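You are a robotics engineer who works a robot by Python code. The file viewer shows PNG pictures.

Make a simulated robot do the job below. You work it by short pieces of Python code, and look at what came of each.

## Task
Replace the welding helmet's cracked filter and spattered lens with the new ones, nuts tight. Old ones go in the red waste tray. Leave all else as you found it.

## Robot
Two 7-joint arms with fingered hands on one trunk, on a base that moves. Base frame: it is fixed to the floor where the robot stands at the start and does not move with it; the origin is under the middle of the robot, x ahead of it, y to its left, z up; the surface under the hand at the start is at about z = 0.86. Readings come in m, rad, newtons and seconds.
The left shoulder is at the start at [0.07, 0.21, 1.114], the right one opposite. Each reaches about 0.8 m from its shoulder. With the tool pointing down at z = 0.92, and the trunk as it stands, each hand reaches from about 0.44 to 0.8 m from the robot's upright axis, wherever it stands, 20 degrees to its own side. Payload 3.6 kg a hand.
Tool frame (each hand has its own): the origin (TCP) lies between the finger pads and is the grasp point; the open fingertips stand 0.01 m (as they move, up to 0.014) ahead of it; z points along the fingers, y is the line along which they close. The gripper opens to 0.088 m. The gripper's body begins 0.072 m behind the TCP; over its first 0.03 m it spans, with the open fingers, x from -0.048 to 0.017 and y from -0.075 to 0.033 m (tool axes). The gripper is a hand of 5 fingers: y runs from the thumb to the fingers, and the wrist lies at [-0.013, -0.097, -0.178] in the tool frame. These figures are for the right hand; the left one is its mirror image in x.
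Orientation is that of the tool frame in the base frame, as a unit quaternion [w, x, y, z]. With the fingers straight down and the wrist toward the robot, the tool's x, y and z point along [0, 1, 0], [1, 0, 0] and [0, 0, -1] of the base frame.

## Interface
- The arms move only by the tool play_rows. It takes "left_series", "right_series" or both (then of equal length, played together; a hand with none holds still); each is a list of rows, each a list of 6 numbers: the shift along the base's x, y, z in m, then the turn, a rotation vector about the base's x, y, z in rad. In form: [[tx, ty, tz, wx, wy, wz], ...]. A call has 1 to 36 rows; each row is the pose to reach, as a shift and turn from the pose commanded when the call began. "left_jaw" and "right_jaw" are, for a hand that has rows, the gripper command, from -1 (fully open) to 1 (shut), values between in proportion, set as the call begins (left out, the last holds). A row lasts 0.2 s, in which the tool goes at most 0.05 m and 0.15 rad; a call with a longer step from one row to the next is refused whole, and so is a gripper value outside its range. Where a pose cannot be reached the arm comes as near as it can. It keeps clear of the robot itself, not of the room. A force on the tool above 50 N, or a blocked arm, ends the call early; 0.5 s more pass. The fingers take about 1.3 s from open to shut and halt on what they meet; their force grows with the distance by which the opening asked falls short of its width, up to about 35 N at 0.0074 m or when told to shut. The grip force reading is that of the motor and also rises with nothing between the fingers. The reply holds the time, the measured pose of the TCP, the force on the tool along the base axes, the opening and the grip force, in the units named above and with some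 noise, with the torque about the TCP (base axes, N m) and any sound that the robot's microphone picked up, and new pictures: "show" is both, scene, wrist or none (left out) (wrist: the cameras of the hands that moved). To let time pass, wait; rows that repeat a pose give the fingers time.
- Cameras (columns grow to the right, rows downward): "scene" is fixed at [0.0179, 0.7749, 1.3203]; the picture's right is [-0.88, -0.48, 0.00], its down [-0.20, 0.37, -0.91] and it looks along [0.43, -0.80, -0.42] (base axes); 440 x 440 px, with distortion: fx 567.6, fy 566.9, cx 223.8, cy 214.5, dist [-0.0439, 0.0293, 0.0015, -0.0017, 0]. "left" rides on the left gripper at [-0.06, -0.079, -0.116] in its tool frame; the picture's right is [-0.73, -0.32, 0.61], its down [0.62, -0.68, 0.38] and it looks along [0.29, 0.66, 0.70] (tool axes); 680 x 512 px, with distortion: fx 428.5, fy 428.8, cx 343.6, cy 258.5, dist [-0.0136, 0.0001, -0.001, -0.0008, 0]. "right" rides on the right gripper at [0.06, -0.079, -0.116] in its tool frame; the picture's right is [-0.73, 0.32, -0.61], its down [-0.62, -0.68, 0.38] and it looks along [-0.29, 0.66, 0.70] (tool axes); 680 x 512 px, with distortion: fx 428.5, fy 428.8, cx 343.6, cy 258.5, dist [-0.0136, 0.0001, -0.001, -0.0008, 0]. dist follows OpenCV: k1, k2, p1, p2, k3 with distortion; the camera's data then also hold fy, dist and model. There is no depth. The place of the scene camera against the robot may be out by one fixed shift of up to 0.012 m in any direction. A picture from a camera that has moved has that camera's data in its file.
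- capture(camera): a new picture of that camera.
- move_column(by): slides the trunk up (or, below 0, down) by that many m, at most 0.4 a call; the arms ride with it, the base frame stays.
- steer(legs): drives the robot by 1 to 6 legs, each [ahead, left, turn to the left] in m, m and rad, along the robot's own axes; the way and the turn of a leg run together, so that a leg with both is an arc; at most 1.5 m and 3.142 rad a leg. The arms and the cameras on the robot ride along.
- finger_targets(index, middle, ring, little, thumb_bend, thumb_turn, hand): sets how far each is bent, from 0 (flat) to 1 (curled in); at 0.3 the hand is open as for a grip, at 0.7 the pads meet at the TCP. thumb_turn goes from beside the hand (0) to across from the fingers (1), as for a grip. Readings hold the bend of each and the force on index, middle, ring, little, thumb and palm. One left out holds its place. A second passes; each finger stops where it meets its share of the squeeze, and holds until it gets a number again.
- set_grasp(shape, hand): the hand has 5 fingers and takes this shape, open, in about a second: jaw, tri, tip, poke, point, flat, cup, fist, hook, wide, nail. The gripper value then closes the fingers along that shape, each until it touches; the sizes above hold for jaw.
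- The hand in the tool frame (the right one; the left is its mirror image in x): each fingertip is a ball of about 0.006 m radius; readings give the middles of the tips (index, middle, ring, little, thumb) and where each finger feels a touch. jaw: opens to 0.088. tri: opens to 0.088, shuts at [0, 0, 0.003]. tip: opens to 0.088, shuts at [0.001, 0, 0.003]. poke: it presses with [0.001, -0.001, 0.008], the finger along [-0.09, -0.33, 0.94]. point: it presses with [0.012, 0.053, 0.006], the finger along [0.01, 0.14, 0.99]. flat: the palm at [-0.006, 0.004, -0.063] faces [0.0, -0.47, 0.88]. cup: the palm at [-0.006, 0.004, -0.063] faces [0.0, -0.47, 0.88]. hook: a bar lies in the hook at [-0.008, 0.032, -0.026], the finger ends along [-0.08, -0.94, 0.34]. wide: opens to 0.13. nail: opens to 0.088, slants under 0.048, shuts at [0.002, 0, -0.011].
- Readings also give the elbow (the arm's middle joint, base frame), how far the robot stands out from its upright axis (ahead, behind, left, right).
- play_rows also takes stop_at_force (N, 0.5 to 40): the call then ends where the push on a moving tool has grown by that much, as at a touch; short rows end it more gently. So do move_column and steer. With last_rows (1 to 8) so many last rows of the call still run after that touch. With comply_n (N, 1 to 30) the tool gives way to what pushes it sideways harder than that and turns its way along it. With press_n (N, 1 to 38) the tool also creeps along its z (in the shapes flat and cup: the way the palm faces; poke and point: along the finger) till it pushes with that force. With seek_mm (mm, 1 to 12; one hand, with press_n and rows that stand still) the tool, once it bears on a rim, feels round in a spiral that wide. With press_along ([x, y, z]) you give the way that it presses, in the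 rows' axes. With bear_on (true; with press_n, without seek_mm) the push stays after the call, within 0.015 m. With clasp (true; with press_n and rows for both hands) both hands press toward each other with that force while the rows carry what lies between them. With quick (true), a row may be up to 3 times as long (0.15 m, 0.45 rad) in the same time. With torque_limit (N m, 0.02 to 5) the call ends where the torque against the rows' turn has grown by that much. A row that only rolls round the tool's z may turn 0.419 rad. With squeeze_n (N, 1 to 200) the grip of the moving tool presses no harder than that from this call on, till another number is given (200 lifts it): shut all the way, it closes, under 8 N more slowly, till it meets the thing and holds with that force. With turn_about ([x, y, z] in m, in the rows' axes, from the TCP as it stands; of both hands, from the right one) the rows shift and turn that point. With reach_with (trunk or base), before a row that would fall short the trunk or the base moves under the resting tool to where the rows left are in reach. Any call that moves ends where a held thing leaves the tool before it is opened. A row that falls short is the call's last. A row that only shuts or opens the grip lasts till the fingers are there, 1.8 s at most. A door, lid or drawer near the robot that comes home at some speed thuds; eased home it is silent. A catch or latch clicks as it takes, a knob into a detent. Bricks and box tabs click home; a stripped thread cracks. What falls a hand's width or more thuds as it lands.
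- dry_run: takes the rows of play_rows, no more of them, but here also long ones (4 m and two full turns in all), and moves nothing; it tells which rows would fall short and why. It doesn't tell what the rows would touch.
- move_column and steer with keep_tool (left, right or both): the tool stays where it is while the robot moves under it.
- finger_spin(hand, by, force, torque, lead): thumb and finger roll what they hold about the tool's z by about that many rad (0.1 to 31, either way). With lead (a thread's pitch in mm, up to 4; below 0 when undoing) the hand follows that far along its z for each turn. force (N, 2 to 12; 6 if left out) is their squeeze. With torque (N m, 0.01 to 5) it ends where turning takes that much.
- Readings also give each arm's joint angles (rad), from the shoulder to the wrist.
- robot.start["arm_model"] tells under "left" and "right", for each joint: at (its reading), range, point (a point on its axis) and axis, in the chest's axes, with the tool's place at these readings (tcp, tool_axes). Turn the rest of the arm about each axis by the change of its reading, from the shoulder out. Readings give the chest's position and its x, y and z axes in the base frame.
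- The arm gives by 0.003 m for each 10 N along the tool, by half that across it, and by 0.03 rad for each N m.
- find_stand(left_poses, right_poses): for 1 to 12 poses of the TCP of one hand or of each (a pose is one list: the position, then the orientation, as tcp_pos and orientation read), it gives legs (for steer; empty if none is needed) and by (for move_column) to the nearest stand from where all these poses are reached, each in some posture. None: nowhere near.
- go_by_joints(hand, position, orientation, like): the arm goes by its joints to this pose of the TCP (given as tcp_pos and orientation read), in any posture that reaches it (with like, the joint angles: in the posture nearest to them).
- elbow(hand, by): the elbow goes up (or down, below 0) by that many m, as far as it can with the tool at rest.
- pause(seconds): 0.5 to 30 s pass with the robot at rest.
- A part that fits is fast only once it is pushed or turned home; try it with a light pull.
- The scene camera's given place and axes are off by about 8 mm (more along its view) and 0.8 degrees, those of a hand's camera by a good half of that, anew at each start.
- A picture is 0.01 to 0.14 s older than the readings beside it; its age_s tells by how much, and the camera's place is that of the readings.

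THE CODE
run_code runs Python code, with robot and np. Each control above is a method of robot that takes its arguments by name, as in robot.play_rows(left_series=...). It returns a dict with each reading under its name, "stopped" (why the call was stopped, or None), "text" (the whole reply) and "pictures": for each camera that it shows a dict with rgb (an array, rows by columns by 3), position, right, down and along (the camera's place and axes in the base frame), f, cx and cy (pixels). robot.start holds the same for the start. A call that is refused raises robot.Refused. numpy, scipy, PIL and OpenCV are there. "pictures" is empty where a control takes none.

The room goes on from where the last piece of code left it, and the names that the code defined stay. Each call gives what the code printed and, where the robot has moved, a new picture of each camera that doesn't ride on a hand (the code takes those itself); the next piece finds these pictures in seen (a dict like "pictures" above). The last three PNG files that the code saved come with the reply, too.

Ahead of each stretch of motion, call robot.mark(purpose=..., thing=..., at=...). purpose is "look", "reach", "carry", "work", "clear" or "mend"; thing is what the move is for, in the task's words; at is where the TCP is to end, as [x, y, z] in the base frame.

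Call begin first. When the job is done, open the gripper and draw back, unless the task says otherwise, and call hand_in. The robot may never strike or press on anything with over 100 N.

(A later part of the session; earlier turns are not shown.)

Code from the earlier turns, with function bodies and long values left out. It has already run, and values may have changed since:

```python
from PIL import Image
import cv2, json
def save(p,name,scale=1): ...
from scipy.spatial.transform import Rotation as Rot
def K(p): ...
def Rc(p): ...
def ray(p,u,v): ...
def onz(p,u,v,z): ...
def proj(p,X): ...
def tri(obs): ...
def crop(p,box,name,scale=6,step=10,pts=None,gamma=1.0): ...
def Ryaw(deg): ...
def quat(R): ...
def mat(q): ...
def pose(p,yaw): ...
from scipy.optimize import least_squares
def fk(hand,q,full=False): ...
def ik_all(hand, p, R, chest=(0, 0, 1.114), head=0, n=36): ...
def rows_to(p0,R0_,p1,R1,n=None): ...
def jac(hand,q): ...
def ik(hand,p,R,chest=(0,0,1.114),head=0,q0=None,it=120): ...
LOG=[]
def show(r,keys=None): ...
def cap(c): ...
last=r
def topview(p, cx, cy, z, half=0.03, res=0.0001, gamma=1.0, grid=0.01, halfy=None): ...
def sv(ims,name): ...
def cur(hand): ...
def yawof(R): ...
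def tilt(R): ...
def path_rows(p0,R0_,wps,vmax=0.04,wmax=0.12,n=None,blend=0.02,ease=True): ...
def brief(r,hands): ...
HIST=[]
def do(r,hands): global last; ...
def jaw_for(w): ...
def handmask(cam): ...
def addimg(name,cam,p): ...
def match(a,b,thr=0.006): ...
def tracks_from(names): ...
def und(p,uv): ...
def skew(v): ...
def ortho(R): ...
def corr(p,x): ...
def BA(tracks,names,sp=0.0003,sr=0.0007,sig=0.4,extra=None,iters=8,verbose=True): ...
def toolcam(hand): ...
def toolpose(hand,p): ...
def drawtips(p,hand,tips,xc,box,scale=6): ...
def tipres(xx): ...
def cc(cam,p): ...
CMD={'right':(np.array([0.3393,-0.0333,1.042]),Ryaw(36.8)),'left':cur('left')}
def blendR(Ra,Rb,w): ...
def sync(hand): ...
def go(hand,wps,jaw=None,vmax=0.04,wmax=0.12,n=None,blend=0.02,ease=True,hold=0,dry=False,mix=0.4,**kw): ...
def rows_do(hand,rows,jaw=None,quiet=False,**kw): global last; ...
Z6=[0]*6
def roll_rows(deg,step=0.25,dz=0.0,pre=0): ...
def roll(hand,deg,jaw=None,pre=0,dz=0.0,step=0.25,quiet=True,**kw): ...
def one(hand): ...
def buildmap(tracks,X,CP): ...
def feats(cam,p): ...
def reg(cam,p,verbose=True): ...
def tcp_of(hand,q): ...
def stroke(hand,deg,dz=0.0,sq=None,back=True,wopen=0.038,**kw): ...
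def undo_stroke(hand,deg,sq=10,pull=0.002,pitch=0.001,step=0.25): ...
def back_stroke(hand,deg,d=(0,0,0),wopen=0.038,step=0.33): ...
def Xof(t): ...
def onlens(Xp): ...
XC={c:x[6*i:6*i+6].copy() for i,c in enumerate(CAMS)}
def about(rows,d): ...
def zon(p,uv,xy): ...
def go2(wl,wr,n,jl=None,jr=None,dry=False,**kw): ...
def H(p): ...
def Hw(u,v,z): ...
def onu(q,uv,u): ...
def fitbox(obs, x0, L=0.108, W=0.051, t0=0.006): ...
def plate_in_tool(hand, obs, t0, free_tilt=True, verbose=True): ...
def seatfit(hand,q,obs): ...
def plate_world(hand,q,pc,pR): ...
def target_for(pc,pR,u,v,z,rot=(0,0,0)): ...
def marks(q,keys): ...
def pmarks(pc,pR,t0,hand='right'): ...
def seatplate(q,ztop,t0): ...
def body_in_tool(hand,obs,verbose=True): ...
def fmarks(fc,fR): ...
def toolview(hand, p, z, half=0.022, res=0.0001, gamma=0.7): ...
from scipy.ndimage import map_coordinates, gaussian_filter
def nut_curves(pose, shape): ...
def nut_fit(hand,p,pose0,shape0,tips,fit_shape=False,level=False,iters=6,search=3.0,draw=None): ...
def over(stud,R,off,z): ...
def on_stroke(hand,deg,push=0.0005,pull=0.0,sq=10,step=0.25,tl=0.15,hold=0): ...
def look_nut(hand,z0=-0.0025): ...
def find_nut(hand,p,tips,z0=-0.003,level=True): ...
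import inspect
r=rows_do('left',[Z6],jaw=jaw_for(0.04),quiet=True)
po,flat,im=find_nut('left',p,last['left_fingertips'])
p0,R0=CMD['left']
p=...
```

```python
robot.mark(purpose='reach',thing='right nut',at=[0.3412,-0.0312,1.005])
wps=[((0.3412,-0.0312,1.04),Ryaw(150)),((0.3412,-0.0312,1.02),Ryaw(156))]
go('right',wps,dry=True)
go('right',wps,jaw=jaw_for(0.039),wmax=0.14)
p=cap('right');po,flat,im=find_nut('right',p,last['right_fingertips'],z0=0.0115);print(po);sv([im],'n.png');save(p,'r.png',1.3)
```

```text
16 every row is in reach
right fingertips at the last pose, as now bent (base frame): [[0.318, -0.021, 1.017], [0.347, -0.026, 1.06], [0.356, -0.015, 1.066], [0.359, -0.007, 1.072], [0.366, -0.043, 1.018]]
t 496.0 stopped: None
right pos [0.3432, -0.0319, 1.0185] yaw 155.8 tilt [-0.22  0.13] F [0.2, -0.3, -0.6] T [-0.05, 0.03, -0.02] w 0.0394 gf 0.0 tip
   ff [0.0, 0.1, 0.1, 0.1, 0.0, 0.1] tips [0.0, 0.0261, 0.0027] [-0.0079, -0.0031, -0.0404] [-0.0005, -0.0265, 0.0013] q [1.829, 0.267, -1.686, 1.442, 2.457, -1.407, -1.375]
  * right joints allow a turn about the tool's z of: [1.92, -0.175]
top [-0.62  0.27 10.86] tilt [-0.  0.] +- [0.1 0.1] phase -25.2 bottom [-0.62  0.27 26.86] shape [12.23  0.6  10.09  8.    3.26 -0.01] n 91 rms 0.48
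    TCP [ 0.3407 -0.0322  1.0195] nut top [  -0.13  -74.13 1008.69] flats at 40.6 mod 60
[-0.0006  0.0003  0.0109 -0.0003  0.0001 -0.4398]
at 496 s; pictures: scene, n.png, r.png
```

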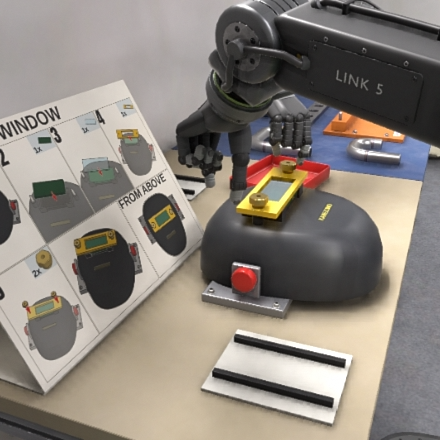

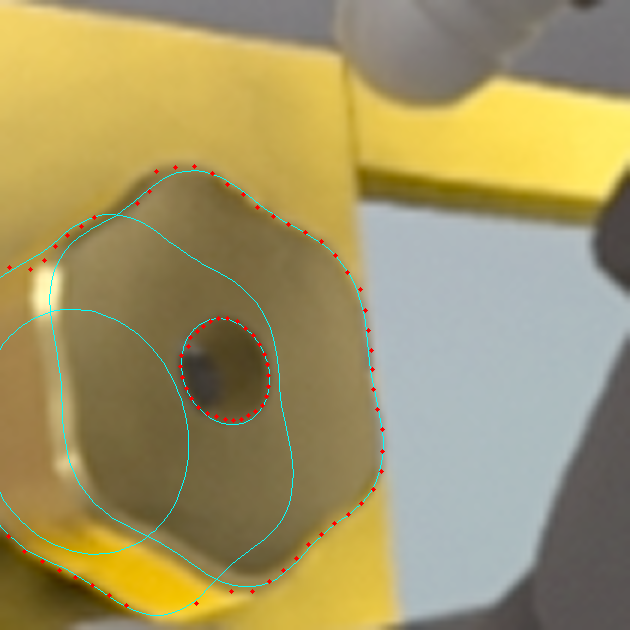

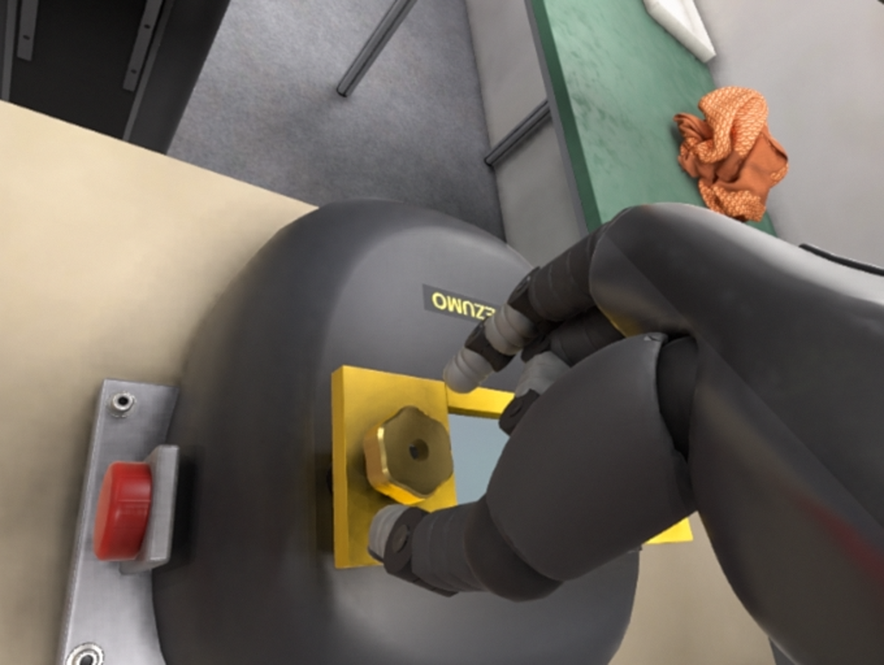

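```python
p0,R0=CMD['right'];print(p0)
go('right',[(p0+[0,-0.0003,-0.0137],Ryaw(156))],vmax=0.012)
robot.mark(purpose='work',thing='right nut',at=[0.3412,-0.0312,1.005])
r=on_stroke('right',-182,push=0.0004,sq=14,step=0.22,tl=0.18)
print(r['right_fingertips'])
p=cap('right');po,flat,im=find_nut('right',p,last['right_fingertips']);print(po);sv([im],'n.png')
```

```text
[ 0.342  -0.0315  1.0194]
t 496.9 stopped: None
right pos [0.343, -0.0319, 1.0055] yaw 155.8 tilt [-0.22  0.13] F [0.1, -0.7, 0.7] T [-0.02, -0.01, 0.02] w 0.0394 gf 0.1 tip
   ff [0.1, 0.0, 0.1, 0.0, 0.0, 0.0] tips [0.0, 0.0261, 0.0027] [-0.0079, -0.0031, -0.0404] [-0.0005, -0.0265, 0.0013] q [1.805, 0.271, -1.691, 1.454, 2.435, -1.388, -1.381]
  * right joints allow a turn about the tool's z of: [1.745, -0.175]
t 502.0 [0.3426, -0.031, 1.0057] yaw -26.0 [-0.2 -0.1] F [0.8, 2.4, 1.0] Tz 0.09 w 0.0189 gf 13.6  
   mean None touch [[0.0002, 0.0117, 0.0038], None, None, None, [-0.0012, -0.0131, 0.0018]]
[[-0.0002, 0.0154, 0.0023], [-0.0071, -0.0024, -0.0488], [-0.0212, -0.0054, -0.0551], [-0.0312, -0.0047, -0.0589], [-0.0012, -0.0166, 0.0024]]
top [ 0.57 -0.71 -2.14] tilt [0. 0.] +- [0.1 0.1] phase -12.2 bottom [ 0.57 -0.71 13.86] shape [12.23  0.6  10.09  8.    3.26 -0.01] n 71 rms 0.48
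    TCP [ 0.3402 -0.0326  1.0054] nut top [  -0.93  -74.35 1007.54] flats at 51.6 mod 60
[ 0.0006 -0.0007 -0.0021  0.      0.0002 -0.2132]
at 502 s; pictures: scene, n.png
```

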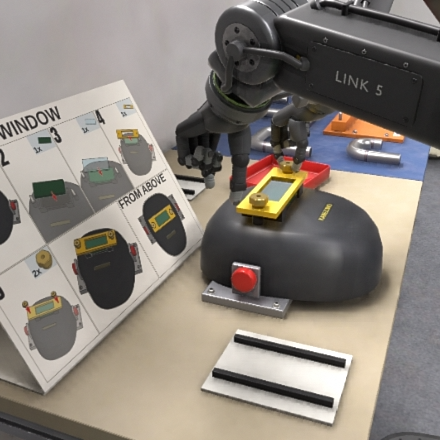

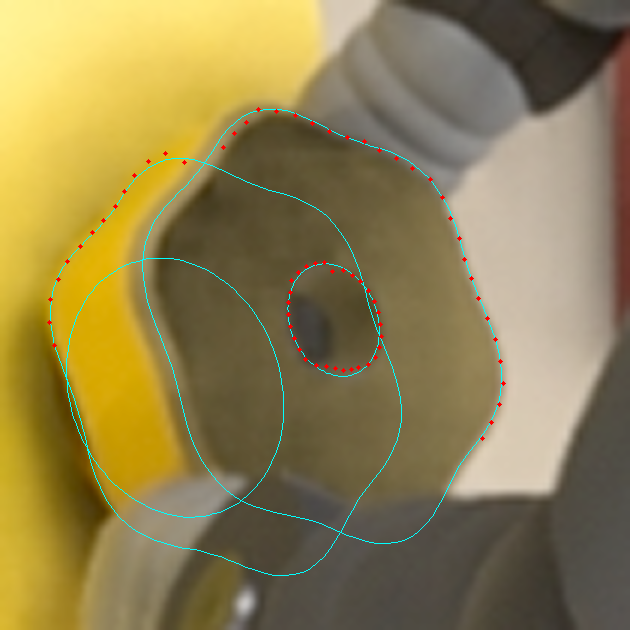

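```python
back_stroke('right',137.5,d=(-0.0004,0.0002,-0.0003))
p=cap('right');po,flat,im=find_nut('right',p,last['right_fingertips']);print(po);sv([im],'n.png')
```

```text
t 505.6 [0.3402, -0.032, 1.0059] yaw 111.8 [0.1 0.2] F [0.2, -0.6, -0.6] Tz 0.01 w 0.0367 gf 0.1  
top [-0.64 -0.51 -3.13] tilt [ 0. -0.] +- [0.1 0.1] phase 28.5 bottom [-0.63 -0.51 12.87] shape [12.23  0.6  10.09  8.    3.26 -0.01] n 88 rms 0.55
    TCP [ 0.3399 -0.0313  1.006 ] nut top [  -0.06  -74.21 1009.11] flats at 50.0 mod 60
[-0.0006 -0.0005 -0.0031  0.0001 -0.      0.4967]
at 506 s; pictures: scene, n.png
```

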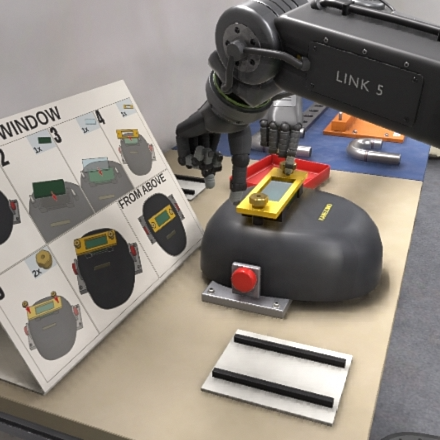

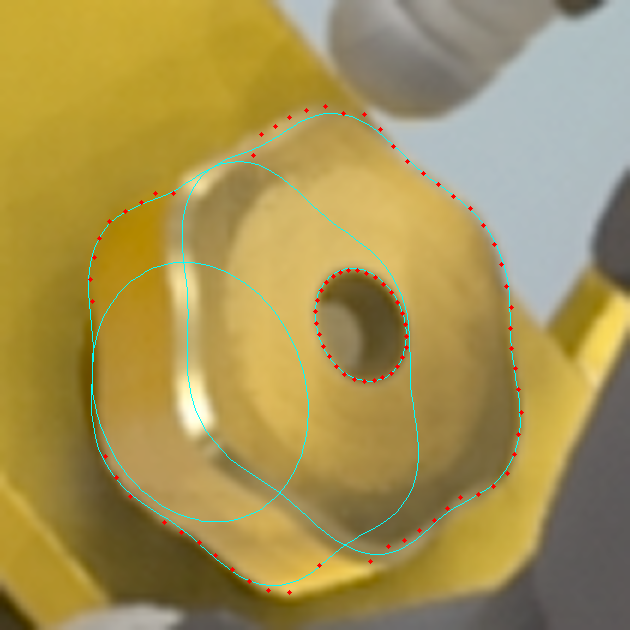

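```python
r=on_stroke('right',-90,push=0.0003,sq=24,step=0.08,tl=0.25)
print(r['right_fingertips'])
p=cap('right');po,flat,im=find_nut('right',p,last['right_fingertips']);print(po);sv([im],'n.png')
```

```text
t 511.4 [0.3414, -0.029, 1.0049] yaw 21.8 [-0.3 -0.4] F [-1.5, 6.5, -0.1] Tz 0.14 w 0.0158 gf 23.5  
   mean None touch [[-0.0005, 0.0126, 0.0029], None, None, None, [0.0022, -0.0131, 0.0019]]
[[0.0017, 0.0147, 0.0042], [-0.0068, -0.0015, -0.0482], [-0.0205, -0.0038, -0.0556], [-0.0313, -0.0044, -0.059], [0.002, -0.0158, 0.0018]]
top [-0.81 -1.54 -3.34] tilt [-0.  0.] +- [0.1 0.1] phase -25.5 bottom [-0.81 -1.54 12.66] shape [12.23  0.6  10.09  8.    3.26 -0.01] n 67 rms 0.55
    TCP [ 0.3411 -0.0289  1.0048] nut top [  -0.66  -72.81 1008.16] flats at 26.2 mod 60
[-0.0008 -0.0015 -0.0033 -0.      0.0001 -0.4455]
at 511 s; pictures: scene, n.png
```

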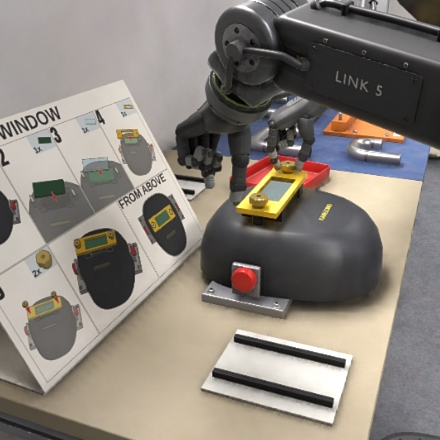

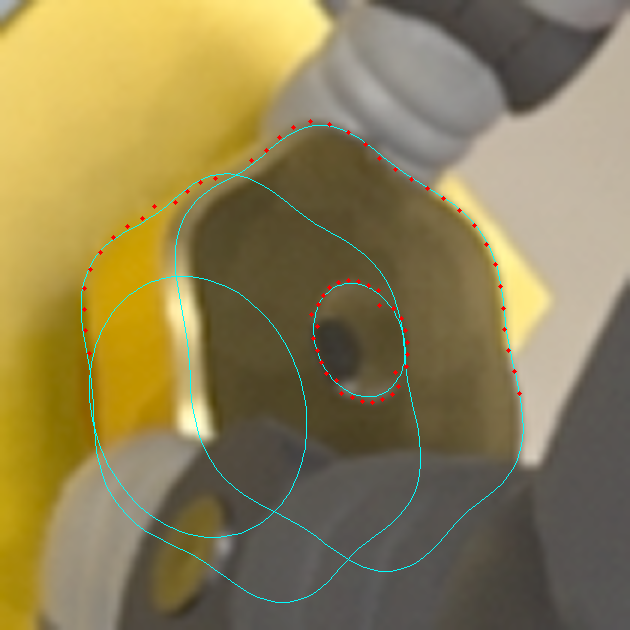

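```python
print(CMD['right'][0])
deg=-50
rows=roll_rows(deg,0.07,0,0)
rows=[[-0.0003*min(1,(i+1)/3),0.0012*min(1,(i+1)/3),-0.00015*r_[5]/np.radians(deg),0,0,r_[5]] for i,r_ in enumerate(rows)]
r=rows_do('right',rows,quiet=True,torque_limit=0.15)
p_,R_=CMD['right']
if r['stopped']: sync('right')
else: CMD['right']=(p_+rows[-1][:3],Rot.from_euler('z',deg,degrees=True).as_matrix()@R_)
one('right');print(r['right_fingertips'])
p=cap('right');po,flat,im=find_nut('right',p,last['right_fingertips']);print(po);sv([im],'n.png')
```

```text
[ 0.342  -0.0316  1.0039]
t 515.1 [0.3429, -0.0293, 1.0048] yaw -28.0 [-0.   0.3] F [3.5, 5.5, 0.1] Tz 0.21 w 0.0157 gf 23.9  
[[0.0013, 0.0144, 0.0043], [-0.0068, -0.0015, -0.0482], [-0.0205, -0.0038, -0.0556], [-0.0313, -0.0044, -0.059], [0.0006, -0.0157, 0.0022]]
top [-2.88  0.07 -2.27] tilt [0. 0.] +- [0.1 0.1] phase -15.1 bottom [-2.87  0.07 13.73] shape [12.23  0.6  10.09  8.    3.26 -0.01] n 68 rms 0.61
    TCP [ 0.3431 -0.0288  1.0055] nut top [   1.06  -74.21 1007.72] flats at 47.0 mod 60
[-0.0029  0.0001 -0.0023  0.0003  0.0002 -0.2627]
at 515 s; pictures: scene, n.png
```

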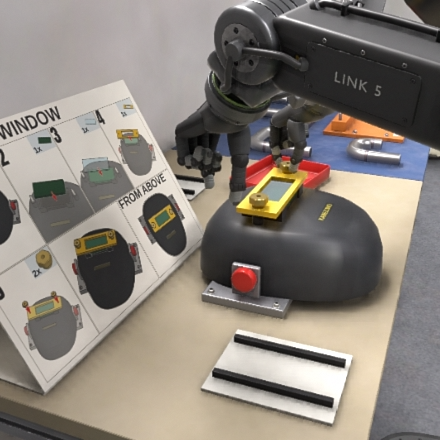

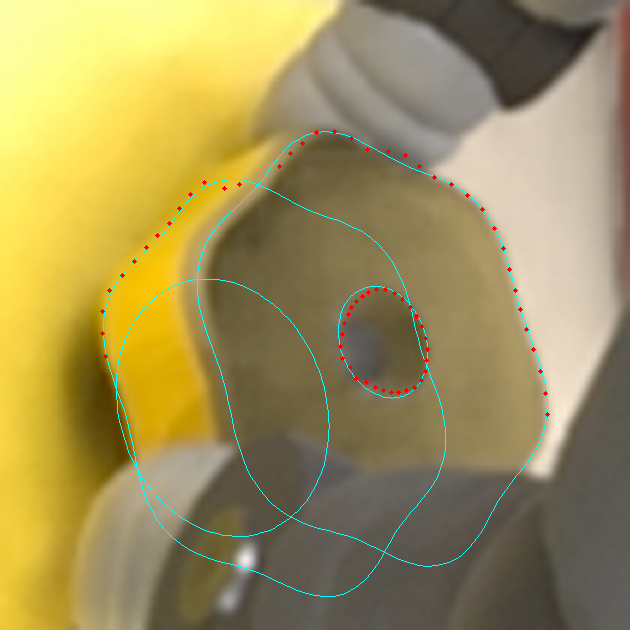

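```python
back_stroke('right',75,d=(-0.0003,-0.0008,0.0))
p=cap('right');po,flat,im=find_nut('right',p,last['right_fingertips']);print(po);sv([im],'n.png')
```

```text
t 519.2 [0.3424, -0.0312, 1.0044] yaw 46.5 [-0.  -0.1] F [0.2, 0.1, 0.3] Tz 0.0 w 0.0392 gf 0.1  
top [ 0.43  0.5  -1.99] tilt [ 0. -0.] +- [0.1 0.1] phase -19.8 bottom [ 0.43  0.5  14.01] shape [12.23  0.6  10.09  8.    3.26 -0.01] n 93 rms 0.68
    TCP [ 0.3406 -0.0325  1.0046] nut top [  -0.14  -74.54 1006.54] flats at 56.6 mod 60
[ 0.0004  0.0005 -0.002   0.0001 -0.0002 -0.3455]
at 519 s; pictures: scene, n.png
```

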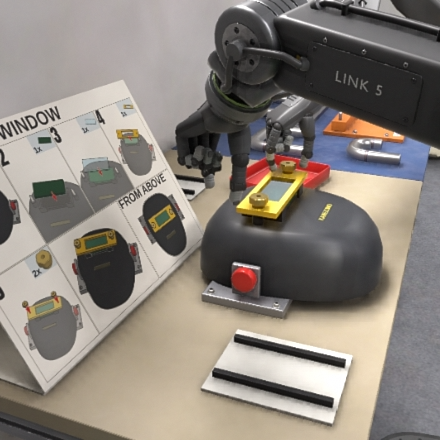

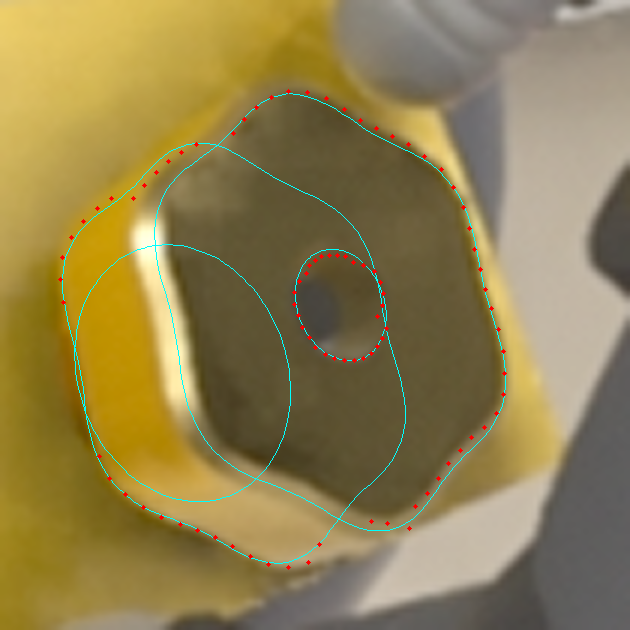

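```python
r=on_stroke('right',-55,push=0.0003,sq=25,step=0.07,tl=0.28,hold=2)
print(r['text'].split('right_shape')[0].split('right_tcp_pos')[1]);print(r['right_fingertips'])
p=cap('right');po,flat,im=find_nut('right',p,last['right_fingertips']);print(po);sv([im],'n.png')
```

```text
t 524.1 [0.3414, -0.032, 1.0034] yaw -8.3 [-0.3 -0.1] F [-0.4, -0.7, 1.8] Tz 0.18 w 0.0181 gf 25.2  
   mean [-0.74, -0.33, 1.46] touch [[-0.0004, 0.0135, 0.0029], None, None, None, [-0.0006, -0.0118, 0.0021]]
: [0.3414, -0.032, 1.0034]
right_orientation: [-0.001, 0.756, 0.654, -0.003]
right_force: [-0.4, -0.7, 1.8]
right_mean force: [-0.74, -0.33, 1.46]
right_wrist_torque: [-0.04, -0.04, 0.18]
right_gripper_width: 0.0181
right_gripper_force: 25.2

[[0.0006, 0.0159, 0.0028], [-0.0073, -0.0006, -0.0497], [-0.0211, -0.0037, -0.0551], [-0.031, -0.005, -0.0591], [0.0003, -0.0161, 0.0016]]
top [ 1.2  -0.11 -3.56] tilt [0. 0.] +- [0.1 0.1] phase -10.7 bottom [ 1.2  -0.11 12.44] shape [12.23  0.6  10.09  8.    3.26 -0.01] n 70 rms 0.59
    TCP [ 0.3399 -0.0326  1.0042] nut top [  -0.8   -73.98 1007.77] flats at 11.1 mod 60
[ 0.0012 -0.0001 -0.0036  0.0002  0.0001 -0.1867]
at 524 s; pictures: scene, n.png
```

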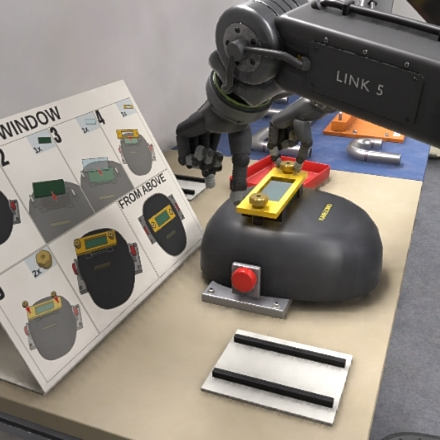

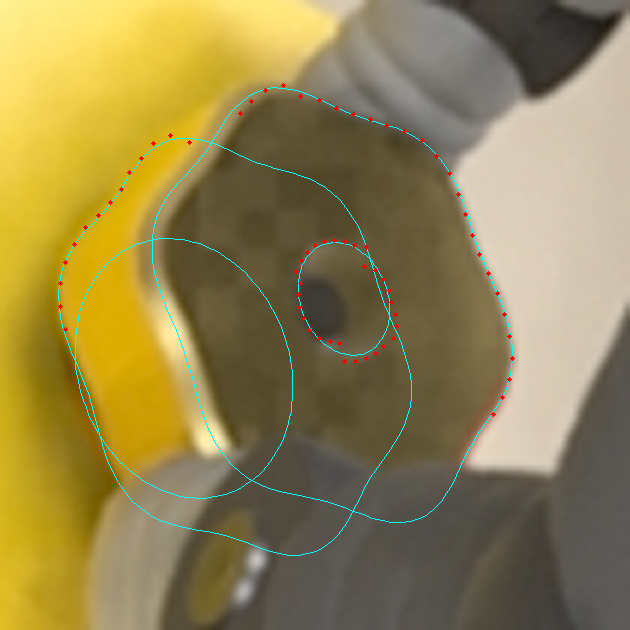

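```python
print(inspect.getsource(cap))
rr=robot.capture(camera='right');print([k for k in rr.keys()])
print(rr['text'][:600])
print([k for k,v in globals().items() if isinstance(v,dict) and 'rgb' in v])
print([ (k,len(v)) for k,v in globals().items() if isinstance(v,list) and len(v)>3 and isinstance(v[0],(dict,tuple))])
```

```text
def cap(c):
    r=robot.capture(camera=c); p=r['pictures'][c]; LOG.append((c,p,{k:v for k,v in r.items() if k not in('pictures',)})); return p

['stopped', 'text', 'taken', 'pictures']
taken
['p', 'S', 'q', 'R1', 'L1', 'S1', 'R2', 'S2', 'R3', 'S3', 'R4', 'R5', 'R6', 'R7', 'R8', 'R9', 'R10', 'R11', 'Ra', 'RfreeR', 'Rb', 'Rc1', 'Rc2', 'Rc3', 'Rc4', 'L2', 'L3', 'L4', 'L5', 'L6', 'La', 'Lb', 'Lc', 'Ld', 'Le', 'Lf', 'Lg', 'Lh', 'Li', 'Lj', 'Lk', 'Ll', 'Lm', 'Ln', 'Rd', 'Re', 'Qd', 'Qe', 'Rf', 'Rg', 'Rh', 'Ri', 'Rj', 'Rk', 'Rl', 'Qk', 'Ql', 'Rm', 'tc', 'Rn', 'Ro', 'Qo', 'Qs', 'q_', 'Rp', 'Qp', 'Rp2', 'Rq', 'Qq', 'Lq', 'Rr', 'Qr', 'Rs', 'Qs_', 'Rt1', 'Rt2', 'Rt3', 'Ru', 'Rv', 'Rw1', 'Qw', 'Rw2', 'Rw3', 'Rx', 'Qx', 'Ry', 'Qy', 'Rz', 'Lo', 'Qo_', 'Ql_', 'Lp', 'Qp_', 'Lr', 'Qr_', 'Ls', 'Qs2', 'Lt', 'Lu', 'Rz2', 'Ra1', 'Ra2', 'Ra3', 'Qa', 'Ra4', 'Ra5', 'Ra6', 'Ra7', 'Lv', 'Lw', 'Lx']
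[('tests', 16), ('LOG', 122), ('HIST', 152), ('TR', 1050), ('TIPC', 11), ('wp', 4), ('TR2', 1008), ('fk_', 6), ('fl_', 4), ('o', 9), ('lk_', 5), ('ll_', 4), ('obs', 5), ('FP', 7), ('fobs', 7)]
at 524 s; pictures: none, as the robot has not moved
```

```python
for i,(c,p_,m) in enumerate(LOG):
    if c in('left','right'):
        t,R=toolpose(c,p_)
        dR=np.linalg.norm(t[:2]-np.array([0.3409,-0.0315]));dL=np.linalg.norm(t[:2]-np.array([0.3238,0.1158]))
        if min(dR,dL)<0.02 and t[2]<1.06: print(i,c,t.round(4),'yaw %.0f'%yawof(R),{k:v for k,v in m.items() if k in('taken',)})
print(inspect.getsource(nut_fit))
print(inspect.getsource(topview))
```

```text
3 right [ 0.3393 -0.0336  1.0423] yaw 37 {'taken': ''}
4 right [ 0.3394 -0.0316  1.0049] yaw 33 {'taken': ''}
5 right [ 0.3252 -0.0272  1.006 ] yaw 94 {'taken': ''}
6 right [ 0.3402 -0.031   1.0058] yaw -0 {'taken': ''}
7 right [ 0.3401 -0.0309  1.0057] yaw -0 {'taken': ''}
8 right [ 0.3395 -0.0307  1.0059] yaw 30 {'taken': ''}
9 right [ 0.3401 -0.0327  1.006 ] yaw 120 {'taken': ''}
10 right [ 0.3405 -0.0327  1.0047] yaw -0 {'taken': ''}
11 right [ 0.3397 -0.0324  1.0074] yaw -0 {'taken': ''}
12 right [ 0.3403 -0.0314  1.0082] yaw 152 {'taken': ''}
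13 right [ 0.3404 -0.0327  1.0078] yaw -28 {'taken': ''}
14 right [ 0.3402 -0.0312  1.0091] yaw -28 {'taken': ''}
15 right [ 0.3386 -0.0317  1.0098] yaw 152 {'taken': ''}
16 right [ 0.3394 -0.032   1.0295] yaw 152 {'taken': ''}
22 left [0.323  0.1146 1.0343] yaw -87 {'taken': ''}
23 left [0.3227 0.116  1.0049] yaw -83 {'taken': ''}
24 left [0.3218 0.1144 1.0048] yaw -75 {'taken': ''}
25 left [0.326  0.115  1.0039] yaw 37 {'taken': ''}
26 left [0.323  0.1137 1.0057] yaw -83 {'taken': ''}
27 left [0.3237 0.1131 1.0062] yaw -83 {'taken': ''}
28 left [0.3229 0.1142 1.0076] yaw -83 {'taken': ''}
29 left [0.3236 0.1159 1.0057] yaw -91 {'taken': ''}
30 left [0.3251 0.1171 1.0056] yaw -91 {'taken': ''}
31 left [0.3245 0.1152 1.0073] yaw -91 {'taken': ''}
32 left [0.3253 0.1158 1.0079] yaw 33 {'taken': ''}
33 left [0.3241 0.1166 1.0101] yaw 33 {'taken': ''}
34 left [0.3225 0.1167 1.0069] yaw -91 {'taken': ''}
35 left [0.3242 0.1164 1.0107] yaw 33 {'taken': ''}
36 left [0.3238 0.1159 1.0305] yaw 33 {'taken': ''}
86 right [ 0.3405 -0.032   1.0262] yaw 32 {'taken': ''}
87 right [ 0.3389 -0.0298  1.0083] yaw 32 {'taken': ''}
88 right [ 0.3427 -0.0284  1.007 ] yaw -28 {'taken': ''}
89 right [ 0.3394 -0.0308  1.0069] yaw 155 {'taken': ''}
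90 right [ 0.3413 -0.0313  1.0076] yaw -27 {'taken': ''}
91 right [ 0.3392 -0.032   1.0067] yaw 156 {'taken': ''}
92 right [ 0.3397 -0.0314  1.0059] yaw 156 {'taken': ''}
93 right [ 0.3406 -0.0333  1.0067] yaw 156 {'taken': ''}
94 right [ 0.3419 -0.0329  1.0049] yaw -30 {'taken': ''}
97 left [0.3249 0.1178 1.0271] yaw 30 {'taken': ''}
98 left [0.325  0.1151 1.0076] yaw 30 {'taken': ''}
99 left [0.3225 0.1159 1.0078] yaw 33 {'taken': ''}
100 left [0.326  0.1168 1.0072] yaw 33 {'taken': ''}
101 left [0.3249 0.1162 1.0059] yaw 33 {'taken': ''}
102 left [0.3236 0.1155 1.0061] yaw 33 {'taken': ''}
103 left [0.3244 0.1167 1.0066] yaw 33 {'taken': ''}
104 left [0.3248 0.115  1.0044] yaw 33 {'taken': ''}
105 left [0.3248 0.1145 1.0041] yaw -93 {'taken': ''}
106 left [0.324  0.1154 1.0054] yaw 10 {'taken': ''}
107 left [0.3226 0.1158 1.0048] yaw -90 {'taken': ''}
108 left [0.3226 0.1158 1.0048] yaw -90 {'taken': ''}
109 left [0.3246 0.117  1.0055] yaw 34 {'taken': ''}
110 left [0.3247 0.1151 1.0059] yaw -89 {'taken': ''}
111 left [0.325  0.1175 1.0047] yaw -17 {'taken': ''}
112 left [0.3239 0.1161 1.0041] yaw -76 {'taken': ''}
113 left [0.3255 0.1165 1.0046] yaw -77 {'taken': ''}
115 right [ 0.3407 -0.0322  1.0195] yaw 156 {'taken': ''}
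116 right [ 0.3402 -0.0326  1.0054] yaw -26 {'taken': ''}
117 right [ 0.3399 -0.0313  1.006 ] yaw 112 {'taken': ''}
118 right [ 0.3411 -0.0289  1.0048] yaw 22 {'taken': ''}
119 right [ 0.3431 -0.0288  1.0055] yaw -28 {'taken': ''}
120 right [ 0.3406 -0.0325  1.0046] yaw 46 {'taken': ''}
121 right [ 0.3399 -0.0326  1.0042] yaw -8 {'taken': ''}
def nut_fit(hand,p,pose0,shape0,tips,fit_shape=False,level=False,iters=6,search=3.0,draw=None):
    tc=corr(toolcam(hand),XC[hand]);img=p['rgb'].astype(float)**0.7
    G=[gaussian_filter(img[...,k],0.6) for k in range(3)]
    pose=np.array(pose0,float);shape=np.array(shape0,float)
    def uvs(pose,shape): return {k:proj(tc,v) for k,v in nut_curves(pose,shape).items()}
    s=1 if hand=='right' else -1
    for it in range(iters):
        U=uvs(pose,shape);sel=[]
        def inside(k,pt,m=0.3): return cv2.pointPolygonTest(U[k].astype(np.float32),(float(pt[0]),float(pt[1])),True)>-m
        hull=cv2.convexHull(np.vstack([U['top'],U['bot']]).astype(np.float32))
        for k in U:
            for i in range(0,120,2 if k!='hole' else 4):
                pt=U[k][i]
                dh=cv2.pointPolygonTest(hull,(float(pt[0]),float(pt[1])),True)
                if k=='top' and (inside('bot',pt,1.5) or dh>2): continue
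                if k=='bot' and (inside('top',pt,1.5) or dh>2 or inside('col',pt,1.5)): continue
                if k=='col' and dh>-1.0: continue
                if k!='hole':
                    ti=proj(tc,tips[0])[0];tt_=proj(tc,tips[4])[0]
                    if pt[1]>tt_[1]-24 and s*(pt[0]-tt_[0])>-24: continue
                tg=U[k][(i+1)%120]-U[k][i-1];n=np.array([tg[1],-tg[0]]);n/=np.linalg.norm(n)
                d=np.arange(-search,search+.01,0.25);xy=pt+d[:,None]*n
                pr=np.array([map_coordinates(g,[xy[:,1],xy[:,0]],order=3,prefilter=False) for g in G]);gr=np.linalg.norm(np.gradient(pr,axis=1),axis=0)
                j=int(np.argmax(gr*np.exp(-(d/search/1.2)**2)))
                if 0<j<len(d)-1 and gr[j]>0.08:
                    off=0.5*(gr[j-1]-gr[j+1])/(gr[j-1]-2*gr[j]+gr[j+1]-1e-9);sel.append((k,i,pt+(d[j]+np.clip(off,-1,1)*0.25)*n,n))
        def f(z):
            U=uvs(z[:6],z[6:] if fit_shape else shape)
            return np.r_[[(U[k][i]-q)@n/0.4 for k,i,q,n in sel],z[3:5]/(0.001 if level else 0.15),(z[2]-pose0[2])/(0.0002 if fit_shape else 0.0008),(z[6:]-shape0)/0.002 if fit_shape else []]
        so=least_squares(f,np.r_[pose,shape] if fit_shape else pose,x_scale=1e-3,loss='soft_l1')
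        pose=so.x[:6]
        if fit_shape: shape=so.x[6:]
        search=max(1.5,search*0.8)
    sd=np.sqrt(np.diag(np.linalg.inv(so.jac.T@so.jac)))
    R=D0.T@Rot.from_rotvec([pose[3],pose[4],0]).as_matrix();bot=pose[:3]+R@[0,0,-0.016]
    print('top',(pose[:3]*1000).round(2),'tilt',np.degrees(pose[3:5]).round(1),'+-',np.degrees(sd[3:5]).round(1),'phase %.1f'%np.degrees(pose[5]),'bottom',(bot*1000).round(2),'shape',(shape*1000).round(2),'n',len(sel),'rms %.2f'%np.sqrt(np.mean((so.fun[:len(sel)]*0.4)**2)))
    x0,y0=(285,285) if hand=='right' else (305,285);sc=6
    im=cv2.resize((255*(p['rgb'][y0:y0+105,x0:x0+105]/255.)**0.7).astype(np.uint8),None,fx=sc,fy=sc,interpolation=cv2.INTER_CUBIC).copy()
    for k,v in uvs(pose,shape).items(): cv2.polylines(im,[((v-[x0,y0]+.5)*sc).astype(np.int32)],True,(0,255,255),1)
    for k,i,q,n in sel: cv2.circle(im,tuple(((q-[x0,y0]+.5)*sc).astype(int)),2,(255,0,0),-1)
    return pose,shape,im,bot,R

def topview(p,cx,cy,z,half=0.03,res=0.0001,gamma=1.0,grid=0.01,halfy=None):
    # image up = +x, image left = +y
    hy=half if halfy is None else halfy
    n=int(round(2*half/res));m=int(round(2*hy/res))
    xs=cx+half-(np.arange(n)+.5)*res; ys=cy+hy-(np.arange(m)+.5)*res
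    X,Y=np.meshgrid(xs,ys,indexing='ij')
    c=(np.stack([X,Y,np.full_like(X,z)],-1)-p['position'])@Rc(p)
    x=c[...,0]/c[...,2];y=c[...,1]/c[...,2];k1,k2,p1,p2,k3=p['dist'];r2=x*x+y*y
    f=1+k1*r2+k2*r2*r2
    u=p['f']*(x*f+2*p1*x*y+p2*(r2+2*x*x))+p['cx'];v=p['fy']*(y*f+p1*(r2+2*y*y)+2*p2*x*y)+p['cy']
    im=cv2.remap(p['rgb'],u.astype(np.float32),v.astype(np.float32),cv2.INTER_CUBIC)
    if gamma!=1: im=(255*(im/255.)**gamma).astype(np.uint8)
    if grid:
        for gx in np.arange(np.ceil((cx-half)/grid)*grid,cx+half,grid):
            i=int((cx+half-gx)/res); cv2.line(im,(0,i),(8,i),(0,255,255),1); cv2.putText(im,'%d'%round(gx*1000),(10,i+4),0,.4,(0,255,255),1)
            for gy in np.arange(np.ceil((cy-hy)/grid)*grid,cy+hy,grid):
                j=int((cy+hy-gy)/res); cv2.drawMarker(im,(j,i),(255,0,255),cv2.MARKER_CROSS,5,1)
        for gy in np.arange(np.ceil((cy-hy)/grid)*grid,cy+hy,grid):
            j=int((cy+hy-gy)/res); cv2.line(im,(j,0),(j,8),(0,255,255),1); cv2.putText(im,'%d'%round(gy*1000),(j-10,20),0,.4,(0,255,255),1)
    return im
at 524 s; pictures: none, as the robot has not moved
```

```python
import io,contextlib
tipsO={'right':[[0.0,0.0261,0.0027],[0,0,0],[0,0,0],[0,0,0],[-0.0005,-0.0265,0.0013]],'left':[[0.0,0.0261,0.0027],[0,0,0],[0,0,0],[0,0,0],[-0.0005,-0.0265,0.0013]]}
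tipsC={h:[[0.0,0.015,0.003],[0,0,0],[0,0,0],[0,0,0],[0,-0.016,0.002]] for h in('left','right')}
def holeview(i,closed=False,half=0.005,res=0.00004):
    c,p_,_=LOG[i]
    with contextlib.redirect_stdout(io.StringIO()) as so:
        po,flat,_=find_nut(c,p_,(tipsC if closed else tipsO)[c])
    tc_=corr(toolcam(c),XC[c]);n=int(2*half/res)
    cam=np.array(tc_['position']);v=po[:3]-cam;e1=np.r_[v[:2],0];e1/=np.linalg.norm(e1);e2=np.cross([0,0,1.],e1)
    a=(np.arange(n)-n/2+.5)*res;A,B=np.meshgrid(a,a)
    P=po[:3]+A[...,None]*e1+B[...,None]*e2
    uv=proj(tc_,P.reshape(-1,3)).reshape(n,n,2).astype(np.float32)
    im=cv2.remap(p_['rgb'],uv[...,0],uv[...,1],cv2.INTER_CUBIC)
    tan=np.linalg.norm(v[:2])/v[2]
    return im,tan,flat,po
HV={}
rowsI=[]
for grp in ([(4,0),(6,0),(7,0),(8,1),(9,1),(10,0)],[(11,0),(13,0),(93,0),(117,0),(120,0),(121,1)],[(23,0),(24,1),(25,1),(26,0),(27,0),(28,0)],[(104,0),(106,0),(109,0),(111,0),(112,1),(113,0)]):
    ims_=[]
    for i,cl in grp:
        im,tan,flat,po=holeview(i,cl);HV[i]=(im.copy(),tan,flat,po)
        g=im.astype(float);lo,hi=np.percentile(g,1),np.percentile(g,99.5);im=np.clip((g-lo)/(hi-lo),0,1)**0.7*255;im=im.astype(np.uint8).copy()
        cv2.putText(im,'%d f%.0f t%.2f'%(i,flat,tan),(3,14),0,.5,(0,255,255),1);cv2.drawMarker(im,(125,125),(255,0,0),0,8,1);ims_.append(im)
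    rowsI.append(np.hstack(ims_))
Image.fromarray(np.vstack(rowsI)).save('h.png')
```

```text
at 524 s; pictures: h.png
```

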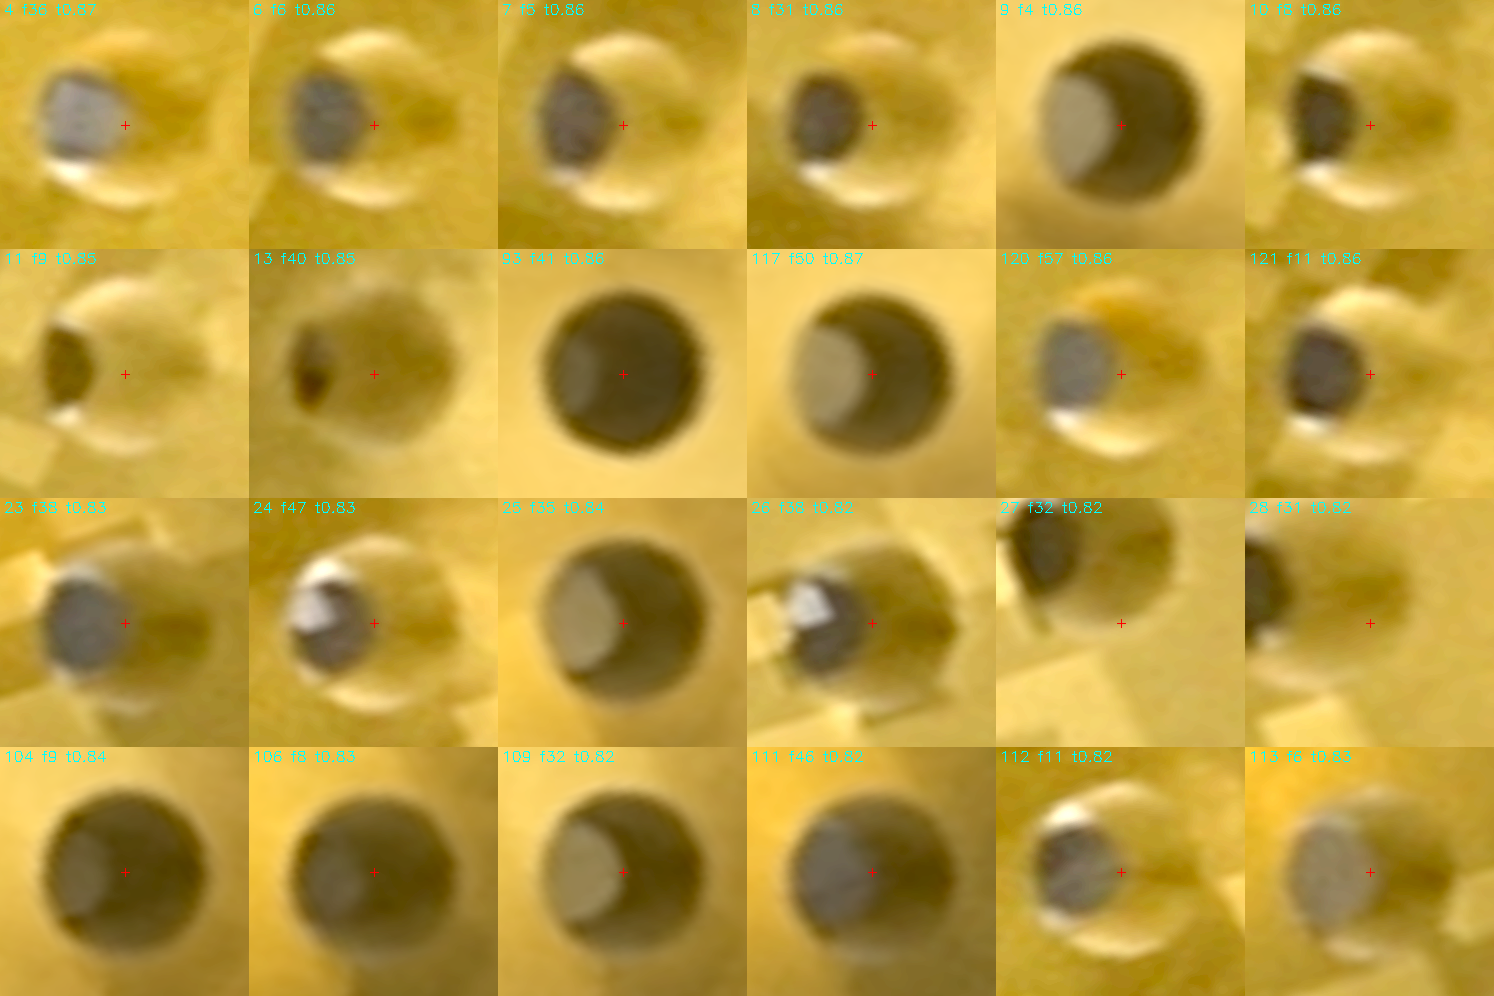

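```python
keys=set()
for r in HIST:
    for l in r['text'].split('\n'):
        k=l.split(':')[0]
        if not k.startswith(('left_','right_')): keys.add(k[:90])
print(keys)
robot.mark(purpose='clear',thing='right nut',at=[0.30,-0.17,1.08])
r=rows_do('right',[Z6],jaw=jaw_for(0.04),quiet=True);one('right')
p=cap('right');po,flat,im=find_nut('right',p,last['right_fingertips'])
im2,tan,flat,po=holeview(len(LOG)-1);sv([im,cv2.resize(im2,(630,630))],'n.png')
```

```text
{'stopped in row 11 (right hand)', 'chest position', "left joints allow a turn about the tool's z of", 'stopped in row 12 (left hand)', 'stopped in row 20 (left hand)', 'stopped in row 11 (left hand)', 'robot x, y, heading', 'strokes', 'stopped in row 20 (right hand)', "right joints allow a turn about the tool's z of", 'stopped in row 3 (left hand)', 'stopped', 'chest axes', 'fingers rolled', 'trunk travel left (down, up)', 'time', 'stands out'}
t 525.5 [0.3418, -0.0319, 1.0029] yaw -8.4 [-0.4 -0.2] F [-0.5, 0.3, 0.2] Tz 0.01 w 0.0402 gf 0.0  
top [ 1.22 -0.89 -4.48] tilt [0. 0.] +- [0.1 0.1] phase -8.5 bottom [ 1.22 -0.89 11.52] shape [12.23  0.6  10.09  8.    3.26 -0.01] n 93 rms 0.59
    TCP [ 0.3408 -0.0317  1.0025] nut top [  -0.51  -72.96 1006.98] flats at 12.9 mod 60
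at 526 s; pictures: scene, n.png
```

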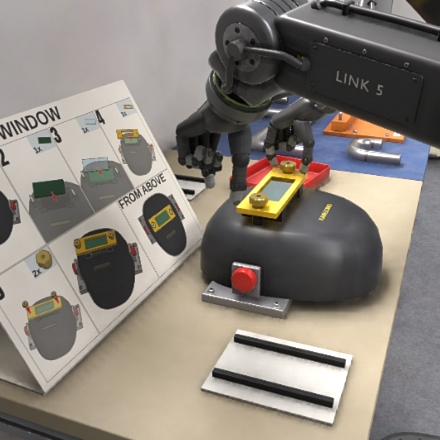

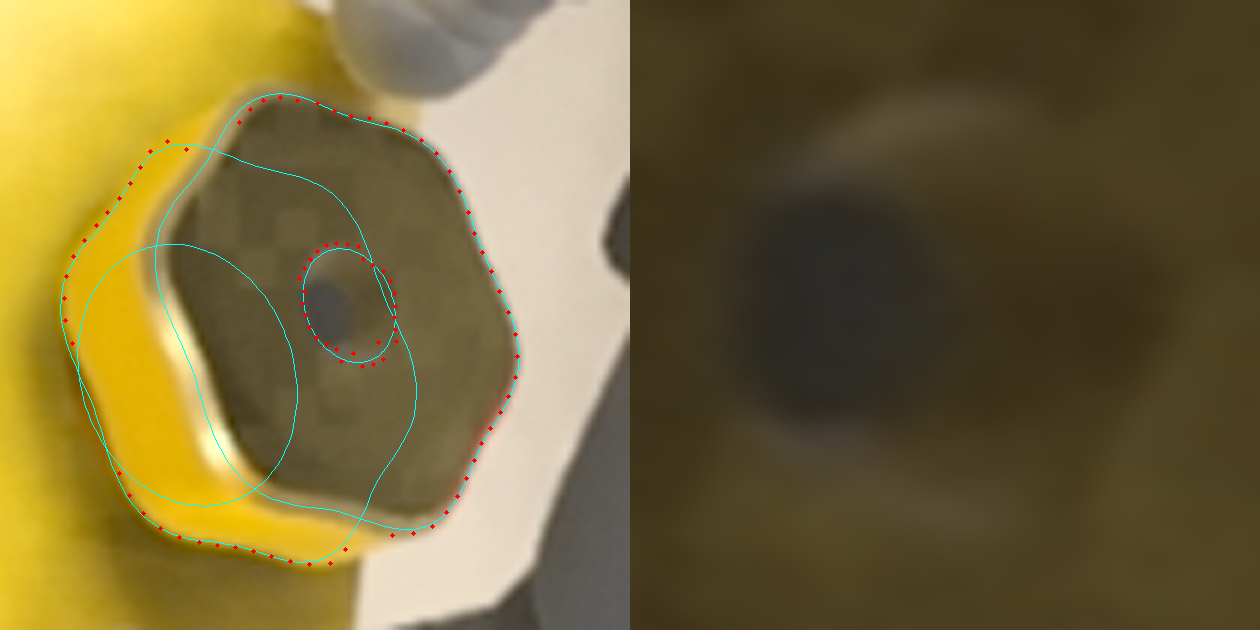

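```python
def studfit(i,closed=False):
    im,tan,flat,po=holeview(i,closed,half=0.005,res=0.0001)
    g=(im/255.)**2.2;n=im.shape[0];a=(np.arange(n)-n/2+.5)*0.1;A,B=np.meshgrid(a,a);rr=np.hypot(A,B)
    M=rr<4.6
    def basis(z):
        cx,cy,off,rs,sg,rh=z
        hole=np.clip((rh-np.hypot(A-cx,B-cy))/0.1+.5,0,1);st=np.clip((rs-np.hypot(A-cx+off,B-cy))/0.1+.5,0,1)*hole
        wall=hole-st;top=1-hole;b=(B-cy)/3;aa=(A-cx)/3
        L=[top,top*aa,top*b,wall,wall*b,wall*b*b,wall*b**4,wall*b**3,wall*aa,st]
        return np.stack([gaussian_filter(x,sg/0.1)[M] for x in L],1)
    Y=(im/255.)[M]
    def f(z):
        Bm=basis(z);c=np.linalg.lstsq(Bm,Y,rcond=None)[0]
        return np.r_[((Bm@c-Y)/Y.mean()).ravel(),(z[3]-2.3)*3,(z[5]-3.26)*10,(z[4]-0.3)*5]
    so=least_squares(f,[0,0,2.5,2.3,0.3,3.26],diff_step=None,x_scale=0.1,jac='3-point')
    z=so.x;return (z[3]-z[2])/tan,z,flat,np.sqrt(np.mean(so.fun**2))
for nm,L in (('right',[(4,0),(6,0),(7,0),(8,1),(9,1),(10,0),(11,0),(93,0),(115,0),(116,1),(117,0),(118,1),(119,1),(120,0),(121,1),(122,0)]),('left',[(23,0),(24,1),(25,1),(104,0),(106,0),(109,0),(110,1),(111,0),(112,1),(113,0)])):
    print(nm)
    for i,cl in L:
        if i==115: continue
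        e,z,flat,rms=studfit(i,cl);print(i,'edge height %.2f'%e,z.round(2),'flats %.0f rms %.3f'%(flat,rms))
```

```text
right
4 edge height 0.55 [-0.31 -0.26  1.35  1.83  0.21  3.36] flats 36 rms 0.064
6 edge height -0.05 [-0.1  -0.25  2.07  2.03  0.24  3.36] flats 6 rms 0.042
7 edge height -0.16 [-0.02 -0.1   2.22  2.09  0.21  3.34] flats 5 rms 0.070
8 edge height -0.16 [-0.05 -0.17  1.91  1.77  0.19  3.33] flats 31 rms 0.081
9 edge height -0.42 [ 0.01 -0.05  2.37  2.01  0.28  3.29] flats 4 rms 0.070
10 edge height -0.56 [ 0.05 -0.21  2.25  1.78  0.19  3.35] flats 8 rms 0.071
11 edge height -1.14 [-0.15 -0.25  2.6   1.63  0.19  3.3 ] flats 9 rms 0.067
93 edge height -1.20 [0.06 0.   3.17 2.13 0.27 3.27] flats 41 rms 0.050
116 edge height -0.35 [0.01 0.13 2.49 2.2  0.25 3.26] flats 52 rms 0.068
117 edge height -0.31 [0.   0.08 2.26 1.99 0.28 3.26] flats 50 rms 0.049
118 edge height 0.02 [-0.16  0.03  1.81  1.83  0.19  3.38] flats 25 rms 0.090
119 edge height -3.13 [-0.12 -0.    5.03  2.28  0.3   3.28] flats 47 rms 0.056
120 edge height 0.23 [-0.26 -0.23  1.55  1.75  0.25  3.36] flats 57 rms 0.054
121 edge height 0.18 [-0.22  0.02  1.7   1.85  0.22  3.35] flats 11 rms 0.078
122 edge height 0.28 [-0.19 -0.07  1.69  1.93  0.3   3.38] flats 13 rms 0.056
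left
23 edge height 1.59 [-0.73  0.26  0.75  2.06  0.41  3.49] flats 38 rms 0.096
24 edge height 1.29 [-0.27  0.04  0.6   1.67  0.25  3.33] flats 47 rms 0.120
25 edge height -0.28 [ 0.05 -0.07  2.31  2.08  0.26  3.3 ] flats 35 rms 0.069
104 edge height -0.80 [0.02 0.08 2.58 1.91 0.24 3.31] flats 9 rms 0.050
106 edge height -0.44 [-0.01  0.27  2.63  2.26  0.25  3.3 ] flats 8 rms 0.057
109 edge height -0.14 [0.05 0.09 2.14 2.03 0.23 3.28] flats 32 rms 0.047
110 edge height 0.68 [-0.27  0.21  1.3   1.85  0.22  3.32] flats 43 rms 0.111
111 edge height -0.06 [0.05 0.28 2.26 2.22 0.27 3.31] flats 46 rms 0.059
112 edge height 0.56 [-0.38 -0.02  1.39  1.85  0.18  3.37] flats 11 rms 0.093
113 edge height 0.19 [-0.01  0.2   2.01  2.17  0.33  3.31] flats 6 rms 0.071
at 526 s; pictures: none, as the robot has not moved
```

```python
for r in HIST:
    if 'fingers rolled' in r['text']:
        print([l for l in r['text'].split('\n') if not l.startswith(('left_','chest'))])
def edge(i,cl=0):
    e,z,flat,rms=studfit(i,cl);return z[0]-z[2]+z[3],flat,rms
out=[]
for k in range(6):
    p=cap('right');out.append(edge(len(LOG)-1))
print(np.round(out,2))
```

```text
['time: 95.3', 'right_tcp_pos: [0.3269, -0.0269, 1.0066]', 'right_orientation: [-0.015, -0.039, 0.999, 0.015]', 'right_force: [-1.4, -0.3, -0.5]', 'right_wrist_torque: [-0.01, 0.01, -0.03]', 'right_gripper_width: 0.0002', 'right_gripper_force: 7.3', 'right_shape: tip', 'right_bend: [0.7, 0.95, 0.97, 0.98, 0.7, 1.0]', 'right_finger forces: [0.0, 0.1, 0.1, 0.0, 0.0, 0.0]', 'right_fingertips: [[0.0008, 0.0042, 0.0032], [-0.0072, -0.0033, -0.0431], [-0.021, -0.006, -0.0493], [-0.0307, -0.0076, -0.0542], [0.0045, -0.003, 0.002]]', 'right_joint angles: [1.752, 0.517, -1.562, 1.965, 1.745, -0.923, 0.059]', 'right_elbow: [0.3567, -0.422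, 1.1675]', 'trunk travel left (down, up): [-0.652, 0.288]', 'robot x, y, heading: [-0.0626, -0.1751, 0.244]', 'stands out: [0.574, 0.267, 0.5, 0.393]', 'fingers rolled: -6.283', 'strokes: 9', 'stopped: the grip shut on nothing']
[[ 0.08 13.11  0.06]
 [ 0.1  13.06  0.06]
 [ 0.05 12.94  0.06]
 [ 0.09 13.03  0.05]
 [ 0.07 13.03  0.06]
 [ 0.08 13.03  0.06]]
at 526 s; pictures: none, as the robot has not moved
```

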